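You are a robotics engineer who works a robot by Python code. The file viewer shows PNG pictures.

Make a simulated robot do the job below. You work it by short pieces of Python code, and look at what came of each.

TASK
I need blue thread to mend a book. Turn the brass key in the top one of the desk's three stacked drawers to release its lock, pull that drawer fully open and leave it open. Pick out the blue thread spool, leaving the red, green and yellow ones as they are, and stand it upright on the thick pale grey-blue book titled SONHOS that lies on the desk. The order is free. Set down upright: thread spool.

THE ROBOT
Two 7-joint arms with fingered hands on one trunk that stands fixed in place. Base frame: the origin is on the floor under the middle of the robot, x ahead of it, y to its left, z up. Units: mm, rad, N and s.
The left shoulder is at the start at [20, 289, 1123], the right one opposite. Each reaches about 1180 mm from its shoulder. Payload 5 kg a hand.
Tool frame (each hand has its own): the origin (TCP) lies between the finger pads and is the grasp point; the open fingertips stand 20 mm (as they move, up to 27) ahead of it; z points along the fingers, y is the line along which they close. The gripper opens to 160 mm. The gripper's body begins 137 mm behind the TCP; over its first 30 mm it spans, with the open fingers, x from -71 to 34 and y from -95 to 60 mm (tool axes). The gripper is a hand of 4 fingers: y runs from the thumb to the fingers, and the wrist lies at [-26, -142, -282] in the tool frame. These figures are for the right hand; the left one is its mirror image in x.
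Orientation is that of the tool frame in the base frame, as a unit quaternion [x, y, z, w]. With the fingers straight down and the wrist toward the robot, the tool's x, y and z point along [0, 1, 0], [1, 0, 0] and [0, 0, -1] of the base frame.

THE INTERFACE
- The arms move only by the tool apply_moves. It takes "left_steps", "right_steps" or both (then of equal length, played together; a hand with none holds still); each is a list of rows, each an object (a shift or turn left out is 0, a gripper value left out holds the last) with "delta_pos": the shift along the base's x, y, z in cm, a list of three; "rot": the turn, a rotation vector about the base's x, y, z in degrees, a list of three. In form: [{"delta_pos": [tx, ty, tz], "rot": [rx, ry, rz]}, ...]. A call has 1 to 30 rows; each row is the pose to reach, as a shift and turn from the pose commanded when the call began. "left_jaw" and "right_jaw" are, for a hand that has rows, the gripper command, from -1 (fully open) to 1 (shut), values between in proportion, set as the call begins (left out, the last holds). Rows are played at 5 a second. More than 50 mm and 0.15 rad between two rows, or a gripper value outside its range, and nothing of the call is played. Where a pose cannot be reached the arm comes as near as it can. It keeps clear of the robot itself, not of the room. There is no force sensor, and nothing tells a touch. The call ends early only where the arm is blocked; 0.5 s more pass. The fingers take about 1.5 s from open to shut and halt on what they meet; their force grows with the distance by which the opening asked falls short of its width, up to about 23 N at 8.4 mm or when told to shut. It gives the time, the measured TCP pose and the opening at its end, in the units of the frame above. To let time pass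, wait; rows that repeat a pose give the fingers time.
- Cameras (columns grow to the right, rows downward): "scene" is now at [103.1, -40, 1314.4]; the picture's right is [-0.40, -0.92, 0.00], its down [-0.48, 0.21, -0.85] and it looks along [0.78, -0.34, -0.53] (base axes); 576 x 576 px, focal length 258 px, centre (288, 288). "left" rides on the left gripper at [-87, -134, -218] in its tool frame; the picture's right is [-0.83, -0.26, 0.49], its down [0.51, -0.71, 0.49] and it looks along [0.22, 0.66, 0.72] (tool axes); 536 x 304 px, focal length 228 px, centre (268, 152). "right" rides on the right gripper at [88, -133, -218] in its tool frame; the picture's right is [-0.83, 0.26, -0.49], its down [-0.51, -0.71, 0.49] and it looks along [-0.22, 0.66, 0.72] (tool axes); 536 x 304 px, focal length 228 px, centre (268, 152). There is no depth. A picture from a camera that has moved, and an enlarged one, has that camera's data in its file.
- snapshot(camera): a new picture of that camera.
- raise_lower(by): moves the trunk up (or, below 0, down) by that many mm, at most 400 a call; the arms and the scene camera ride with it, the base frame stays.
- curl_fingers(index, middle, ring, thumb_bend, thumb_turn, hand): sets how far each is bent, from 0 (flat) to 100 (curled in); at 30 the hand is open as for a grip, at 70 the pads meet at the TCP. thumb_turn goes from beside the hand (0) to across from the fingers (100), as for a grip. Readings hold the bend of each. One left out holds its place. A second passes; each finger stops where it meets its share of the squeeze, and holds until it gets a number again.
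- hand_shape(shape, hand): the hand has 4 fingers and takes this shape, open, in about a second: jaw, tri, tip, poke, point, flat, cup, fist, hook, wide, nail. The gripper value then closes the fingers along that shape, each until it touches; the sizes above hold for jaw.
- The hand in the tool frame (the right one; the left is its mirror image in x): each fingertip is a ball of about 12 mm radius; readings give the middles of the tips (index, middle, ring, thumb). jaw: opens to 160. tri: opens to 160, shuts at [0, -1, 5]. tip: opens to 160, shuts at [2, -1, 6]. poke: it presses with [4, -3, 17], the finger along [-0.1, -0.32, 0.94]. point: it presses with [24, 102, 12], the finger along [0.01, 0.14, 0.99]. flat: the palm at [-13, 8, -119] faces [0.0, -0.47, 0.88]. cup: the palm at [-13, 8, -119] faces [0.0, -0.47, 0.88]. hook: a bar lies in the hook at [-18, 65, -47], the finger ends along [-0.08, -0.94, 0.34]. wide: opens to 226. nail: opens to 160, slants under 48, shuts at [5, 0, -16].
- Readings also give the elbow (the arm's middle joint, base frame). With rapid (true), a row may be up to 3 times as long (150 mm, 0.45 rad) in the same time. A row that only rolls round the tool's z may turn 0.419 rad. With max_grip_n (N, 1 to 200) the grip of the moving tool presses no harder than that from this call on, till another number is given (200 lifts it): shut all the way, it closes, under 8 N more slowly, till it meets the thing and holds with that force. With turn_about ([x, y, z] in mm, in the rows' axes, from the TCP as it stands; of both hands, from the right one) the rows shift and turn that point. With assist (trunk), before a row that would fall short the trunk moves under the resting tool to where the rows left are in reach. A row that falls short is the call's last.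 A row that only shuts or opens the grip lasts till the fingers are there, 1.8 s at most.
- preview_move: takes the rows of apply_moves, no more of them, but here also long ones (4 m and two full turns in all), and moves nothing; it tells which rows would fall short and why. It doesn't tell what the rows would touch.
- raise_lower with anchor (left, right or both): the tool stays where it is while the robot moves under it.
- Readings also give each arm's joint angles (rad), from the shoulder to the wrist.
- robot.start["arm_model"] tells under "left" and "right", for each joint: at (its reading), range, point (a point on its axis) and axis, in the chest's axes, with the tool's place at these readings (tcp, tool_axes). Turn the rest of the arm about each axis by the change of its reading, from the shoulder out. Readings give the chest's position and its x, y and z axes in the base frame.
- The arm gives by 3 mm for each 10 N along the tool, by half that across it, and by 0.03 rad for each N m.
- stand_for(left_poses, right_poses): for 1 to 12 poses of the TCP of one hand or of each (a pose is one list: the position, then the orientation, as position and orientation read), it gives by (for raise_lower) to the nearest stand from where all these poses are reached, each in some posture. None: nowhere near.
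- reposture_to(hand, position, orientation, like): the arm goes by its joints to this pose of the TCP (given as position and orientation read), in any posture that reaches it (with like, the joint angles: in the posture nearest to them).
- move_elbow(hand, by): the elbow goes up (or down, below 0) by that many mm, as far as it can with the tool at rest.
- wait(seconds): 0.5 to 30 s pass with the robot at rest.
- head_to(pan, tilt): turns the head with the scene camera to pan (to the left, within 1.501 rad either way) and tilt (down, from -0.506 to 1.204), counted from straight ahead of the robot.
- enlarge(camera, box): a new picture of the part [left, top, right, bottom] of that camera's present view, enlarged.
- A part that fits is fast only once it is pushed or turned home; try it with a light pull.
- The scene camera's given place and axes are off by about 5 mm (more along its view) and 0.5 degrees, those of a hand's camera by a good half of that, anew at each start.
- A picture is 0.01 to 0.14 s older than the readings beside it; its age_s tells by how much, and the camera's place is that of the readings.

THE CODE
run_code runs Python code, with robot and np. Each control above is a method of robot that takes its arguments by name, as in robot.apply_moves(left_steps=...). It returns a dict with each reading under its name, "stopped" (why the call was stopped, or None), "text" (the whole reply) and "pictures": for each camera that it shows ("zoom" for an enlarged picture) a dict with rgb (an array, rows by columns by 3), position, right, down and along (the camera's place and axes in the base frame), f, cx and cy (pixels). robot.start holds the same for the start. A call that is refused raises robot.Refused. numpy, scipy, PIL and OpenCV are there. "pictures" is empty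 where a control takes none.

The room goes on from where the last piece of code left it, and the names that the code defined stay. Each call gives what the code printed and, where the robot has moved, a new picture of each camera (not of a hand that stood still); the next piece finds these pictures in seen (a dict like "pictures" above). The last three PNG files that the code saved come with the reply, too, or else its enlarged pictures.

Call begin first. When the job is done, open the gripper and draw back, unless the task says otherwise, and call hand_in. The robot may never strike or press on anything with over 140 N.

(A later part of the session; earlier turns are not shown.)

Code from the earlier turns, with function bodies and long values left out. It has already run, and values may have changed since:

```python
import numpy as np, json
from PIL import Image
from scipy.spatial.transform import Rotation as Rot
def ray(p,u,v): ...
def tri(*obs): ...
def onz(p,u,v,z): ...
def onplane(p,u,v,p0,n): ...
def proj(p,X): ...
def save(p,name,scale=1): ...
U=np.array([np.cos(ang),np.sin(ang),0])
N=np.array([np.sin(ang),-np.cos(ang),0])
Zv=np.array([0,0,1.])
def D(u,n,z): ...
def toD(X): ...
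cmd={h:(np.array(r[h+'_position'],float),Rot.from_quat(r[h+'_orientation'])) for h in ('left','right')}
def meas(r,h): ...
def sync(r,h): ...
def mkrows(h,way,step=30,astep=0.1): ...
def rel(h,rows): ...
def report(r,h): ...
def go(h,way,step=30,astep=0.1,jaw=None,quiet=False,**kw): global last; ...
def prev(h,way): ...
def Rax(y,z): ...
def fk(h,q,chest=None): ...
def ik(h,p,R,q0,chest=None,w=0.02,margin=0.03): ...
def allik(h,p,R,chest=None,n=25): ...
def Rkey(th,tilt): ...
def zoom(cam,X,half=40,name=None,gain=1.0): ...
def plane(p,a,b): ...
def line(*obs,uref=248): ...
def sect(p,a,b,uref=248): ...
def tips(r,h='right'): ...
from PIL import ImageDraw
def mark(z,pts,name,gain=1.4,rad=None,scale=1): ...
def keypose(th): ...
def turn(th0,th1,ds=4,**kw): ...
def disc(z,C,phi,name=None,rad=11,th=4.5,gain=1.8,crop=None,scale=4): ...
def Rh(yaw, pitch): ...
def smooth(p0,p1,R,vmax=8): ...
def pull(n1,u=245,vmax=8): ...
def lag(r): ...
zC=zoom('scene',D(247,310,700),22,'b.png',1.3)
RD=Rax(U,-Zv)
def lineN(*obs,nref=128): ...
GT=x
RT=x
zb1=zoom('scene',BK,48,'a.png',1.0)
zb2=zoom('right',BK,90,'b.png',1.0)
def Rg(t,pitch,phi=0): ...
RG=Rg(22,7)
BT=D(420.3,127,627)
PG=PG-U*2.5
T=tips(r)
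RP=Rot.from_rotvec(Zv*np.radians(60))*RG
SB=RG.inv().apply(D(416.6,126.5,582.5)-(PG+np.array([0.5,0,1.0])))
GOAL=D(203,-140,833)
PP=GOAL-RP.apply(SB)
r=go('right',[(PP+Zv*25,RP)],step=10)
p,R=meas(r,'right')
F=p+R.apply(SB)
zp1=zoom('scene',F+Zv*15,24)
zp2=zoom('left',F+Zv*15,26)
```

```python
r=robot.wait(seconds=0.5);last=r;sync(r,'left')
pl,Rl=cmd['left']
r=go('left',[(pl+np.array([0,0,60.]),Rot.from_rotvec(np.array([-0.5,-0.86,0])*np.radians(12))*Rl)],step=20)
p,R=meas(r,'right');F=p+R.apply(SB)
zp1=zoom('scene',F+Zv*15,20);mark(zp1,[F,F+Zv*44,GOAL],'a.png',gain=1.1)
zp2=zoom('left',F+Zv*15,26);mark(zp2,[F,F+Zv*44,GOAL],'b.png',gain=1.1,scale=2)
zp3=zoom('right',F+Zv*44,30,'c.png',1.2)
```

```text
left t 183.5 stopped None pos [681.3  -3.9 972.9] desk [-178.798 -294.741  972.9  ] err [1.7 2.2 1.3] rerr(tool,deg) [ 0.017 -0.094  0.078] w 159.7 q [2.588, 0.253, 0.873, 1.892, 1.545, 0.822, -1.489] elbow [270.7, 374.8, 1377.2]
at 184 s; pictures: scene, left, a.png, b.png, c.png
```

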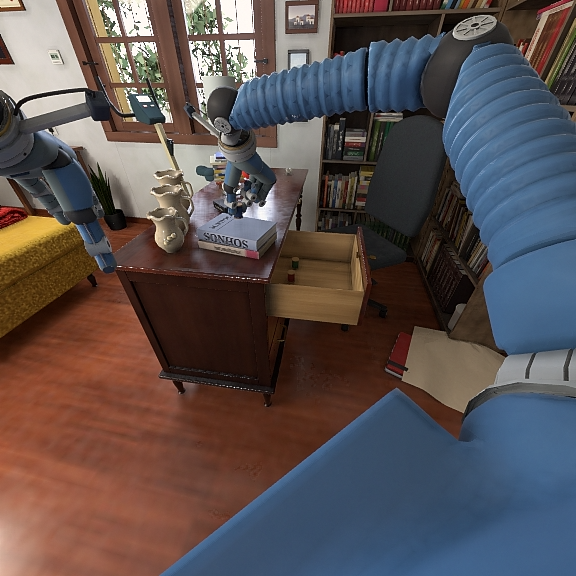

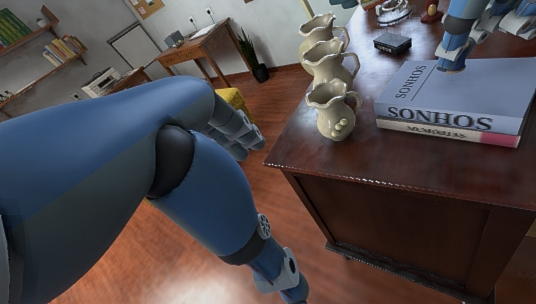

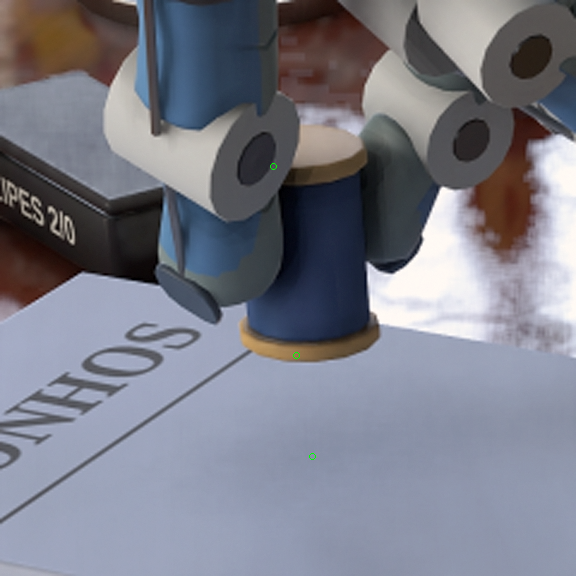

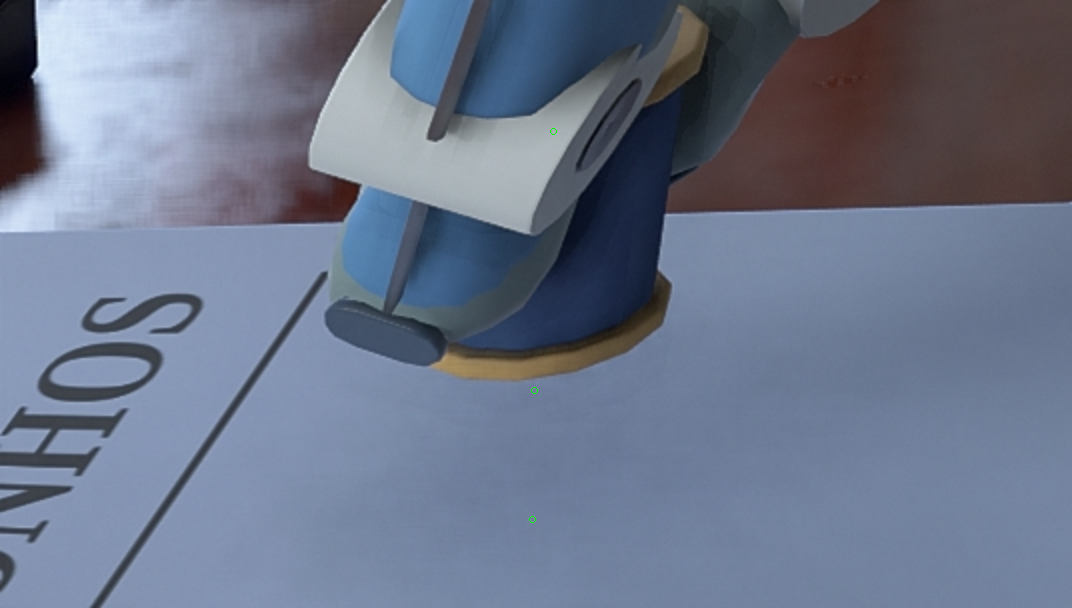

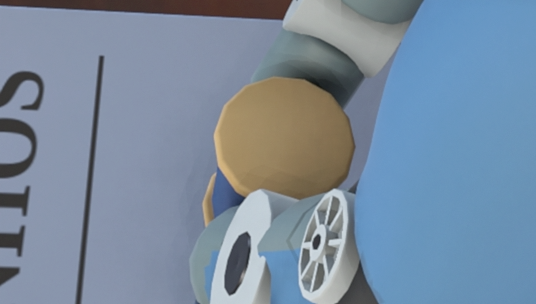

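```python
RU=np.array([928.9,-400.1,833.4])
print(proj(zp2,RU)*2,proj(zp3,RU))
x,e=tri((zp2,326/2,272/2),(zp3,101,56),(zb2,211,93),(zb1,276,237));print('rule',x,e)
xb,e=tri((zp1,311,333),(zp2,535/2,312/2),(zp3,263,205));print('foot',xb,toD(xb),e,'pred',F)
xt,e=tri((zp1,302,151),(zp3,284.5,138));print('top',xt,toD(xt),e)
ax=xt-xb;print(ax,np.linalg.norm(ax),np.degrees(np.arccos(ax[2]/np.linalg.norm(ax))))
def cyl(z,xb,xt,scale=1,gain=1.1):
    a=np.array(z['rgb']).astype(float)/255
    im=Image.fromarray((255*a**(1/gain)).astype(np.uint8));im=im.resize((int(im.width*scale),int(im.height*scale)),Image.BICUBIC);d=ImageDraw.Draw(im)
    ax=(xt-xb)/np.linalg.norm(xt-xb);e1=np.cross(ax,[1,0,0]);e1/=np.linalg.norm(e1);e2=np.cross(ax,e1)
    for c in (xb,xt):
        d.line([tuple(proj(z,c+15.7*(np.cos(t_)*e1+np.sin(t_)*e2))*scale) for t_ in np.linspace(0,2*np.pi,50)],fill=(0,255,0))
    return im
cyl(zp1,xb,xt).save('a.png');cyl(zp2,xb,xt,1.5).save('b.png');cyl(zp3,xb,xt,1.5).save('c.png')
```

```text
[350.814 304.526] [103.719  49.302]
rule [ 928.498 -398.55   836.432] [5.3, 2.0, 1.7, 2.8]
foot [ 860.486 -378.201  864.784] [ 206.186 -139.833  864.784] [3.5, 4.4, 1.7] pred [ 859.156 -375.382  857.292]
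top [ 858.886 -380.707  902.99 ] [ 206.699 -136.904  902.99 ] [1.6, 1.6]
[-1.6   -2.506 38.206] 38.32148261191816 4.450751018930823
at 184 s; pictures: a.png, b.png, c.png
```

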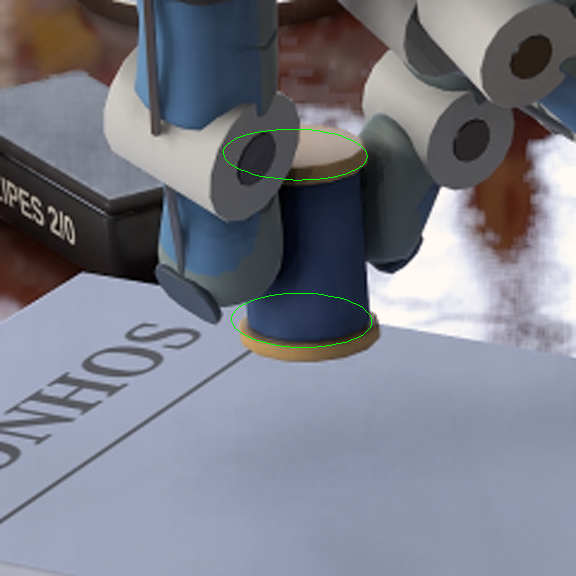

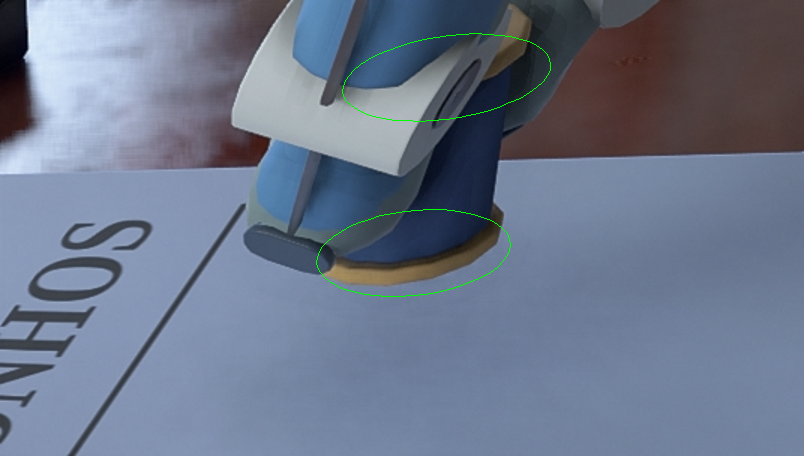

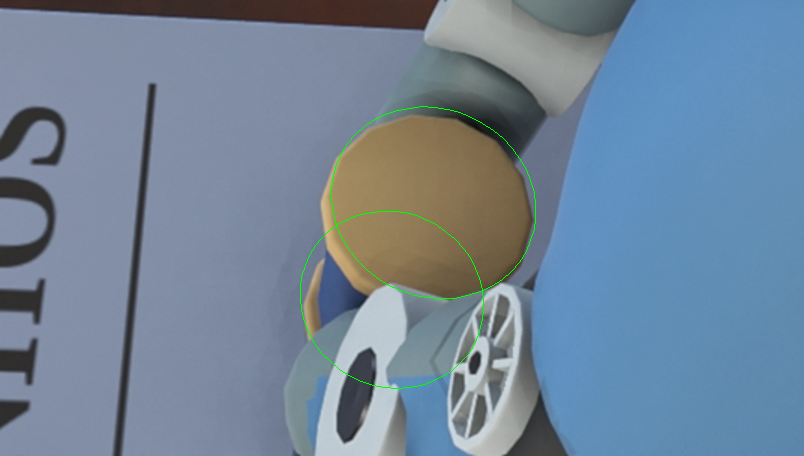

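```python
p,R=cmd['right'];Ft=np.array([859,-378,861.])
dR=Rot.from_rotvec(np.cross(Zv,-N)*np.radians(3.5))
RP2=dR*R;P0=Ft+dR.apply(p-Ft)
r=go('right',[(P0,RP2),(P0-Zv*19,RP2)],step=5)
G=np.array([859,-378,845.])
ims=[];ims2=[]
def look():
    z=robot.enlarge(camera='scene',box=box)['pictures']['zoom']
    z2=robot.enlarge(camera='left',box=box2)['pictures']['zoom']
    ims.append(z);ims2.append(z2)
uv=proj(robot.snapshot(camera='scene')['pictures']['scene'],G);box=[int(uv[0]-12),int(uv[1]-12),int(uv[0]+12),int(uv[1]+12)]
uv=proj(robot.snapshot(camera='left')['pictures']['left'],G);box2=[int(uv[0]-30),int(uv[1]-17),int(uv[0]+30),int(uv[1]+17)]
look()
for dz in (22,25,27):
    r=go('right',[(P0-Zv*dz,RP2)],step=2);print(r['right_fingertips'][0],r['right_fingertips'][3]);look()
def strip(zs,name,s):
    im=Image.fromarray(np.hstack([z['rgb'] for z in zs]).astype(np.uint8));im=im.resize((int(im.width*s),int(im.height*s)),Image.LANCZOS);im.save(name)
strip(ims,'a.png',0.65);strip(ims2,'b.png',0.7)
def footrow(z):
    a=np.array(z['rgb']).astype(int);m=(a[...,0]-a[...,2]>25);m[:a.shape[0]//2]=0
    rows=np.where(m.sum(1)>15)[0];return rows.max() if len(rows) else None
print([footrow(z) for z in ims],[footrow(z) for z in ims2])
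```

```text
right t 185.0 stopped None pos [ 856.3 -374.1  876.3] desk [ 200.329 -140.029  876.3  ] err [-0.298  0.454  0.792] rerr(tool,deg) [0.178 0.058 0.215] w 22.2 q [2.178, 0.574, 0.899, 1.428, 1.471, 1.328, -0.97] elbow [354.7, -509.6, 1217.9]
right t 185.7 stopped None pos [ 856.7 -373.5  873.8] desk [ 200.218 -140.742  873.8  ] err [0.102 1.054 1.292] rerr(tool,deg) [0.178 0.058 0.215] w 22.2 q [2.175, 0.574, 0.895, 1.429, 1.47, 1.325, -0.967] elbow [352.1, -507.6, 1216.1]
[1.8, 24.3, 6.1] [1.5, -23.9, 4.8]
right t 186.4 stopped None pos [ 857.5 -373.9  870.5] desk [ 201.078 -140.987  870.5  ] err [0.902 0.654 0.992] rerr(tool,deg) [0.178 0.058 0.215] w 22.2 q [2.171, 0.572, 0.895, 1.431, 1.468, 1.323, -0.963] elbow [353.1, -510.6, 1217.1]
[1.8, 24.3, 6.1] [1.5, -23.9, 4.8]
right t 187.2 stopped None pos [ 856.2 -374.5  867.7] desk [ 200.525 -139.666  867.7  ] err [-0.398  0.054  0.192] rerr(tool,deg) [0.178 0.058 0.215] w 22.2 q [2.169, 0.576, 0.894, 1.435, 1.464, 1.319, -0.96] elbow [354.0, -509.0, 1211.5]
[1.8, 24.3, 6.1] [1.5, -23.9, 4.8]
[np.int64(322), np.int64(340), np.int64(351), np.int64(363)] [np.int64(175), np.int64(192), np.int64(202), np.int64(212)]
at 187 s; pictures: scene, right, a.png, b.png
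```

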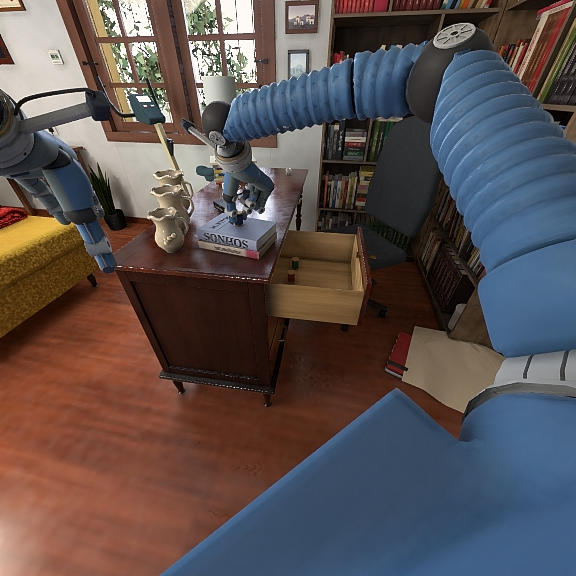

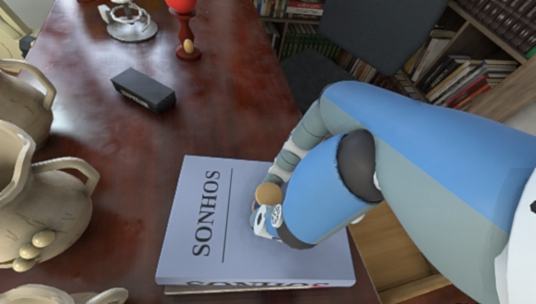

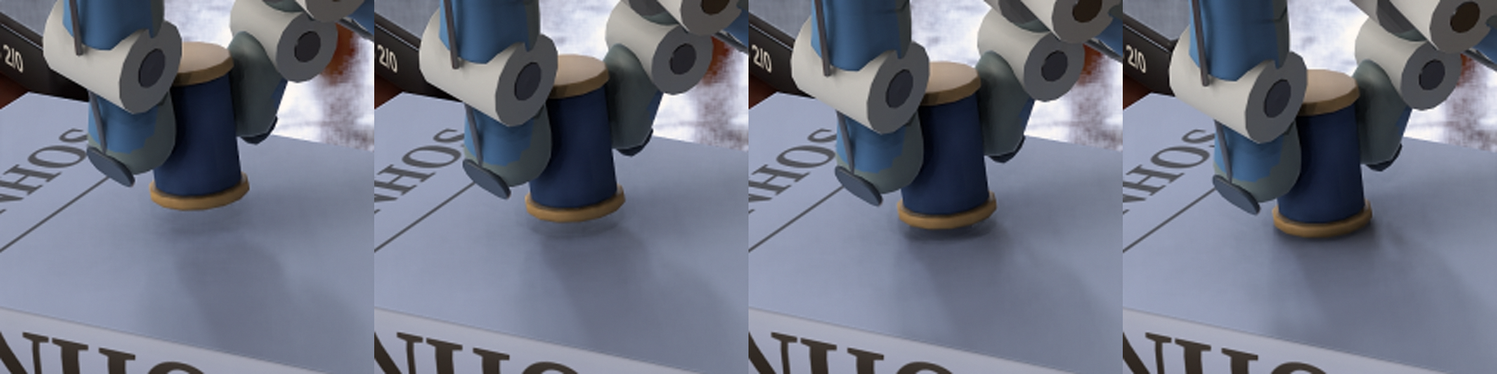

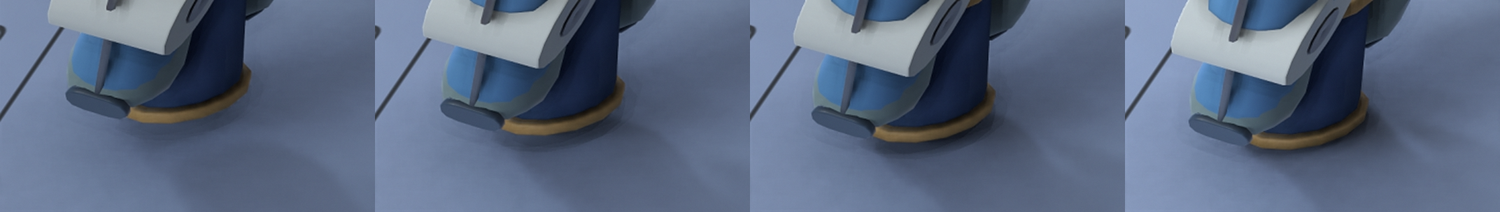

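```python
for dz in (28.5,30):
    r=go('right',[(P0-Zv*dz,RP2)],step=2);print(r['right_fingertips'][0],r['right_fingertips'][3]);look()
    fr=[footrow(z) for z in ims2]
    if fr[-1]-fr[-2]<3: break
print([footrow(z) for z in ims],[footrow(z) for z in ims2])
strip(ims[-3:],'a.png',0.8);strip(ims2[-3:],'b.png',0.9)
```

```text
right t 187.7 stopped None pos [ 855.8 -374.2  867.4] desk [ 200.028 -139.617  867.4  ] err [-0.798  0.354  1.392] rerr(tool,deg) [0.162 0.17  0.207] w 22.2 q [2.169, 0.576, 0.892, 1.436, 1.463, 1.319, -0.956] elbow [354.5, -512.8, 1218.2]
[1.8, 24.3, 6.1] [1.5, -23.9, 4.8]
[np.int64(322), np.int64(340), np.int64(351), np.int64(363), np.int64(366)] [np.int64(175), np.int64(192), np.int64(202), np.int64(212), np.int64(214)]
at 188 s; pictures: scene, a.png, b.png
```

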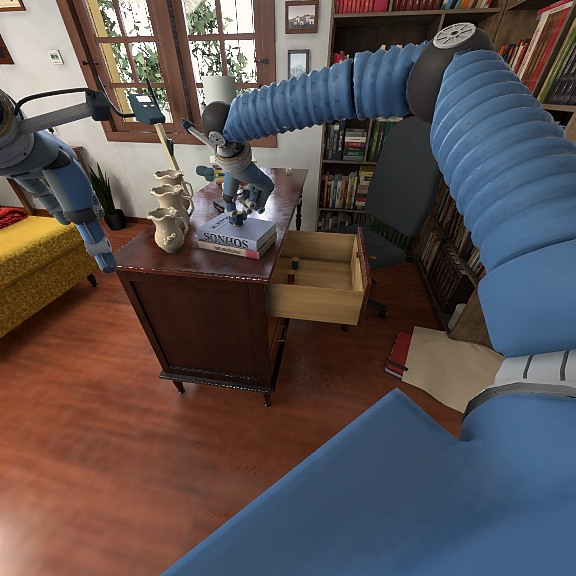

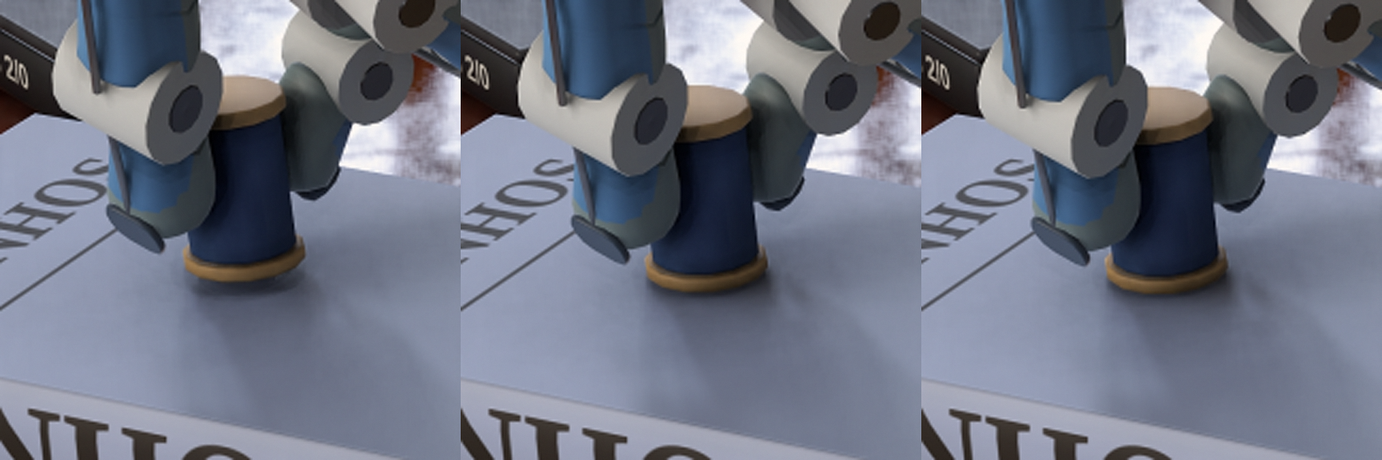

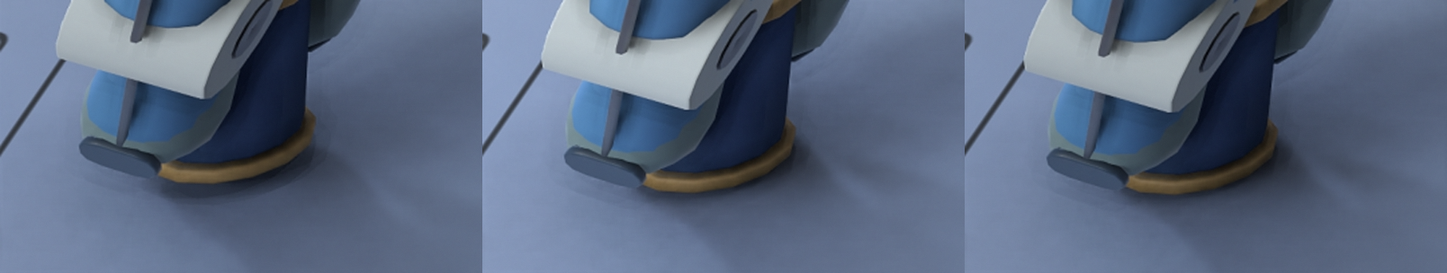

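```python
c=cmd['right']
r=go('right',[c]*3,jaw=0.6);print(r['right_fingertips']);look()
r=go('right',[c]*3,jaw=0.2);print(r['right_fingertips']);look()
r=go('right',[(c[0]+Zv*50,RP2)],step=8);look()
r=go('right',[(c[0]+Zv*130,RP2)],step=20)
strip(ims[-3:],'a.png',0.8)
```

```text
right t 189.3 stopped None pos [ 855.9 -373.7  867.4] desk [ 199.764 -140.054  867.4  ] err [-0.698  0.854  1.392] rerr(tool,deg) [0.178 0.058 0.215] w 31.0 q [2.168, 0.576, 0.892, 1.436, 1.463, 1.318, -0.958] elbow [355.2, -509.3, 1214.7]
[[1.1, 28.4, 6.8], [-15.7, -6.0, -75.1], [-44.6, -10.7, -86.3], [0.0, -29.8, 5.7]]
right t 194.9 stopped None pos [ 855.9 -373.7  867.4] desk [ 199.764 -140.054  867.4  ] err [-0.698  0.854  1.392] rerr(tool,deg) [0.178 0.058 0.215] w 59.3 q [2.168, 0.574, 0.892, 1.436, 1.463, 1.318, -0.958] elbow [355.2, -509.3, 1214.7]
[[-0.3, 44.2, 6.8], [-16.2, -5.7, -73.2], [-44.6, -10.7, -86.3], [0.3, -44.3, 5.4]]
right t 197.0 stopped None pos [ 856.3 -374.4  917.7] desk [ 200.531 -139.808  917.7  ] err [-0.298  0.154  1.692] rerr(tool,deg) [ 0.212 -0.061  0.111] w 59.3 q [2.215, 0.564, 0.913, 1.391, 1.51, 1.365, -1.023] elbow [346.6, -508.1, 1233.5]
right t 198.2 stopped None pos [ 856.8 -373.3  995. ] desk [ 200.157 -140.957  995.   ] err [ 0.202  1.254 -1.008] rerr(tool,deg) [ 0.332 -0.175  0.152] w 59.3 q [2.278, 0.529, 0.948, 1.286, 1.576, 1.442, -1.138] elbow [337.9, -488.7, 1259.1]
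at 198 s; pictures: scene, right, a.png
```

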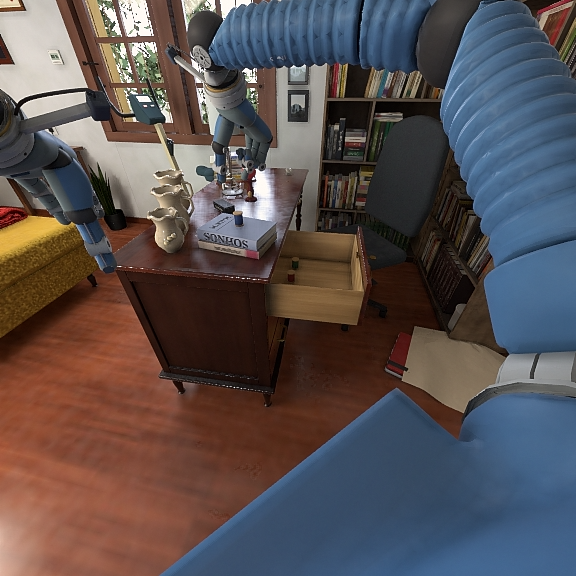

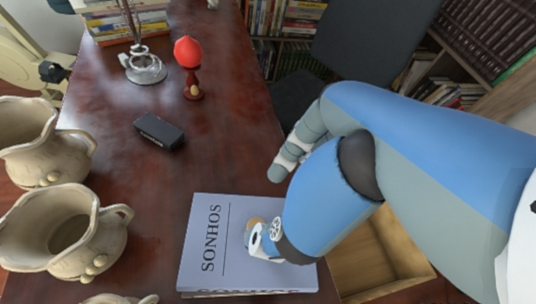

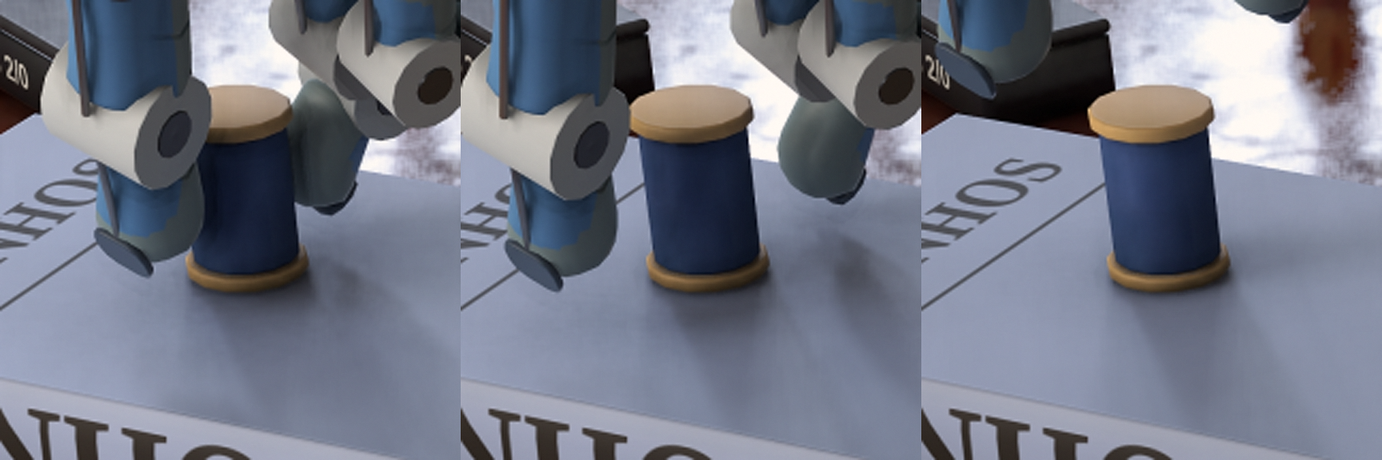

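```python
r=go('right',[(D(230,200,980),RD)],step=30)
r=robot.hand_shape(shape='jaw',hand='right')
r=go('right',[(D(200,230,980),RD)],jaw=-1,max_grip_n=200)
r=robot.wait(seconds=2);last=r
z=zoom('right',D(280,20,620),75);mark(z,[GT,RT,D(225,-59,628)],'a.png',gain=1.5,scale=1.6)
z=zoom('scene',D(247,60,740),95,'b.png',1.2)
zE=zoom('scene',D(247,310,700),22);mark(zE,[onz(zC,364,220,727)],'c.png',gain=1.3)
```

```text
right t 201.3 stopped None pos [ 649.9 -643.6  979.8] desk [230.226 198.109 979.8  ] err [ 1.444  1.241 -0.2  ] rerr(tool,deg) [ 0.21   0.092 -0.041] w 59.3 q [2.642, 1.171, 0.791, 1.689, 1.372, 1.478, -2.03] elbow [137.9, -692.7, 1174.6]
right t 203.5 stopped None pos [ 606.3 -645.1  980.6] desk [199.094 228.671 980.6  ] err [0.23  1.592 0.6  ] rerr(tool,deg) [ 0.21   0.092 -0.041] w 151.4 q [2.709, 1.267, 0.81, 1.794, 1.333, 1.571, -2.032] elbow [107.4, -706.7, 1146.2]
at 207 s; pictures: scene, right, a.png, b.png, c.png
```

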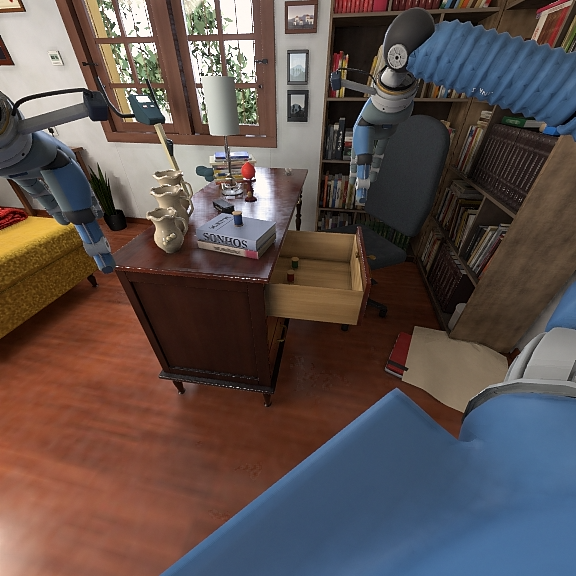

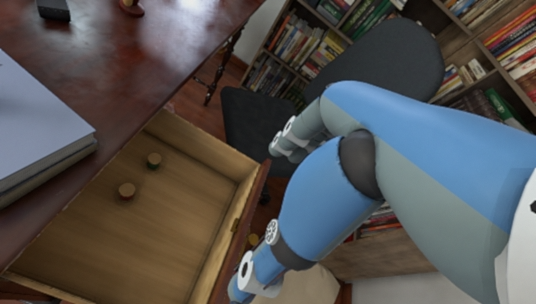

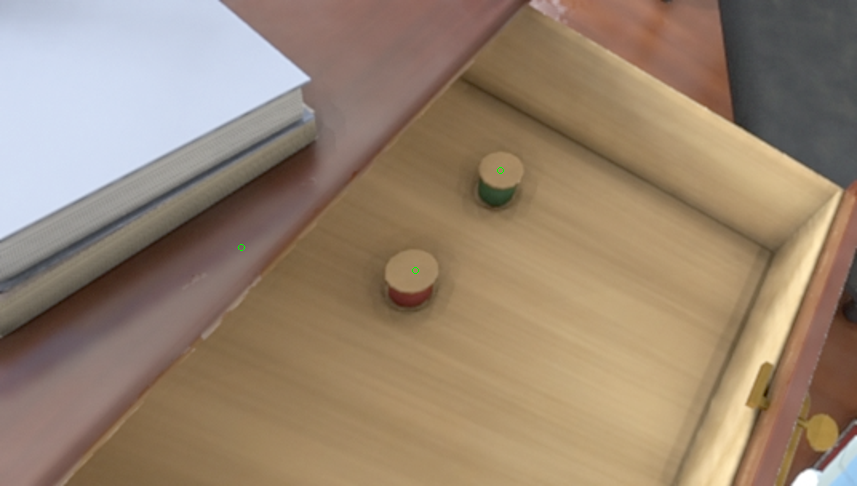

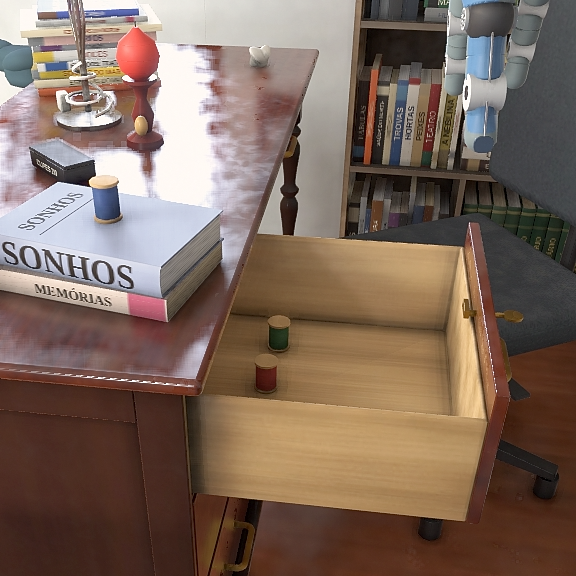

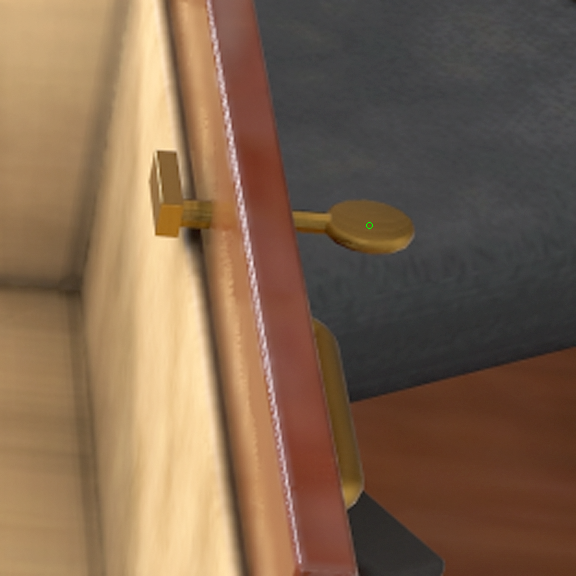

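```python
RV=Rot.from_rotvec(Zv*np.radians(20))*RD
prev('right',[(D(220,380,930),RV)])
r=go('right',[(D(220,380,930),RV)],step=25)
z=zoom('right',D(260,-20,610),45);mark(z,[GT,RT,D(225,-59,628)],'a.png',gain=1.7,scale=1.6)
z=zoom('scene',D(203,-140,850),40,'b.png',1.1)
```

```text
every row is in reach
right fingertips at the last pose, as now bent (base frame): [[602.0, -794.0, 923.0], [597.0, -824.0, 923.0], [587.0, -850.0, 930.0], [434.0, -735.0, 927.0]]
right t 211.0 stopped None pos [ 518.7 -770.5  930.4] desk [219.228 380.307 930.4  ] err [-0.777  0.295  0.4  ] rerr(tool,deg) [-0.223  0.127 -0.071] w 151.3 q [2.672, 1.693, 1.051, 1.763, 1.274, 1.562, -2.735] elbow [23.4, -735.5, 987.8]
at 212 s; pictures: scene, right, a.png, b.png
```

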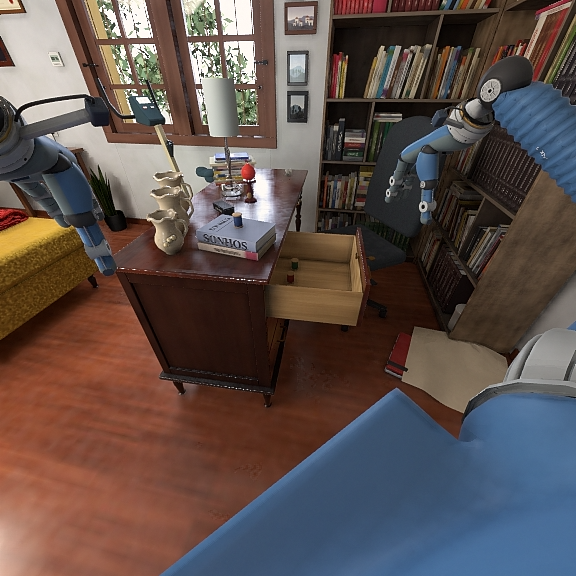

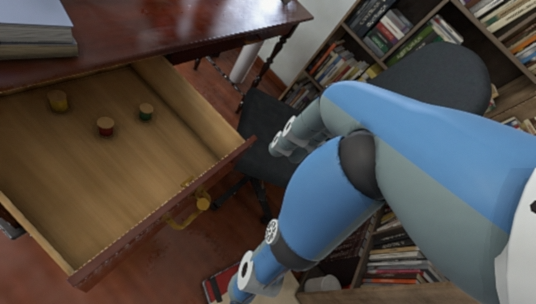

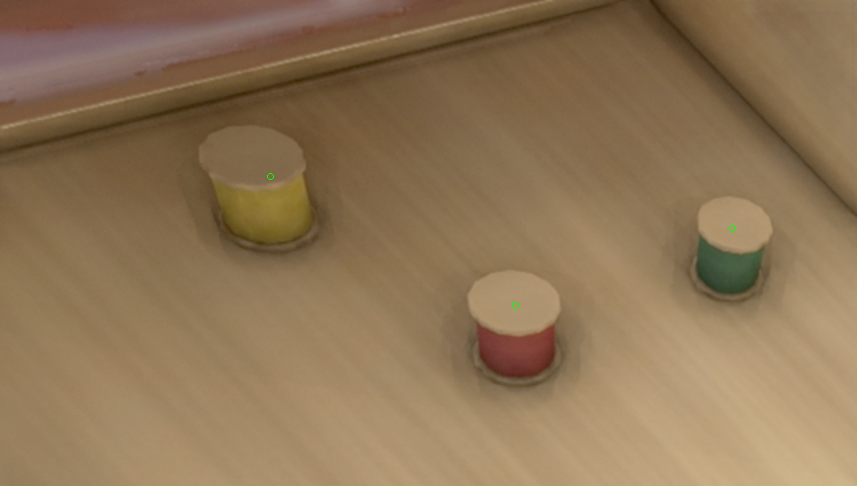

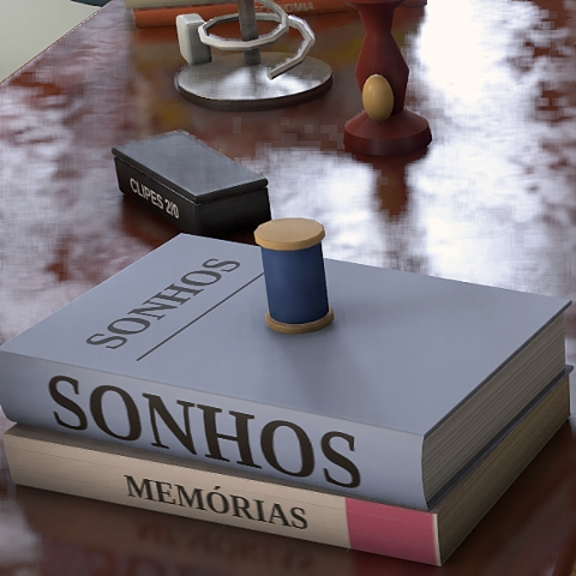

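Request:
hand_in()

```text
Handed in.
```

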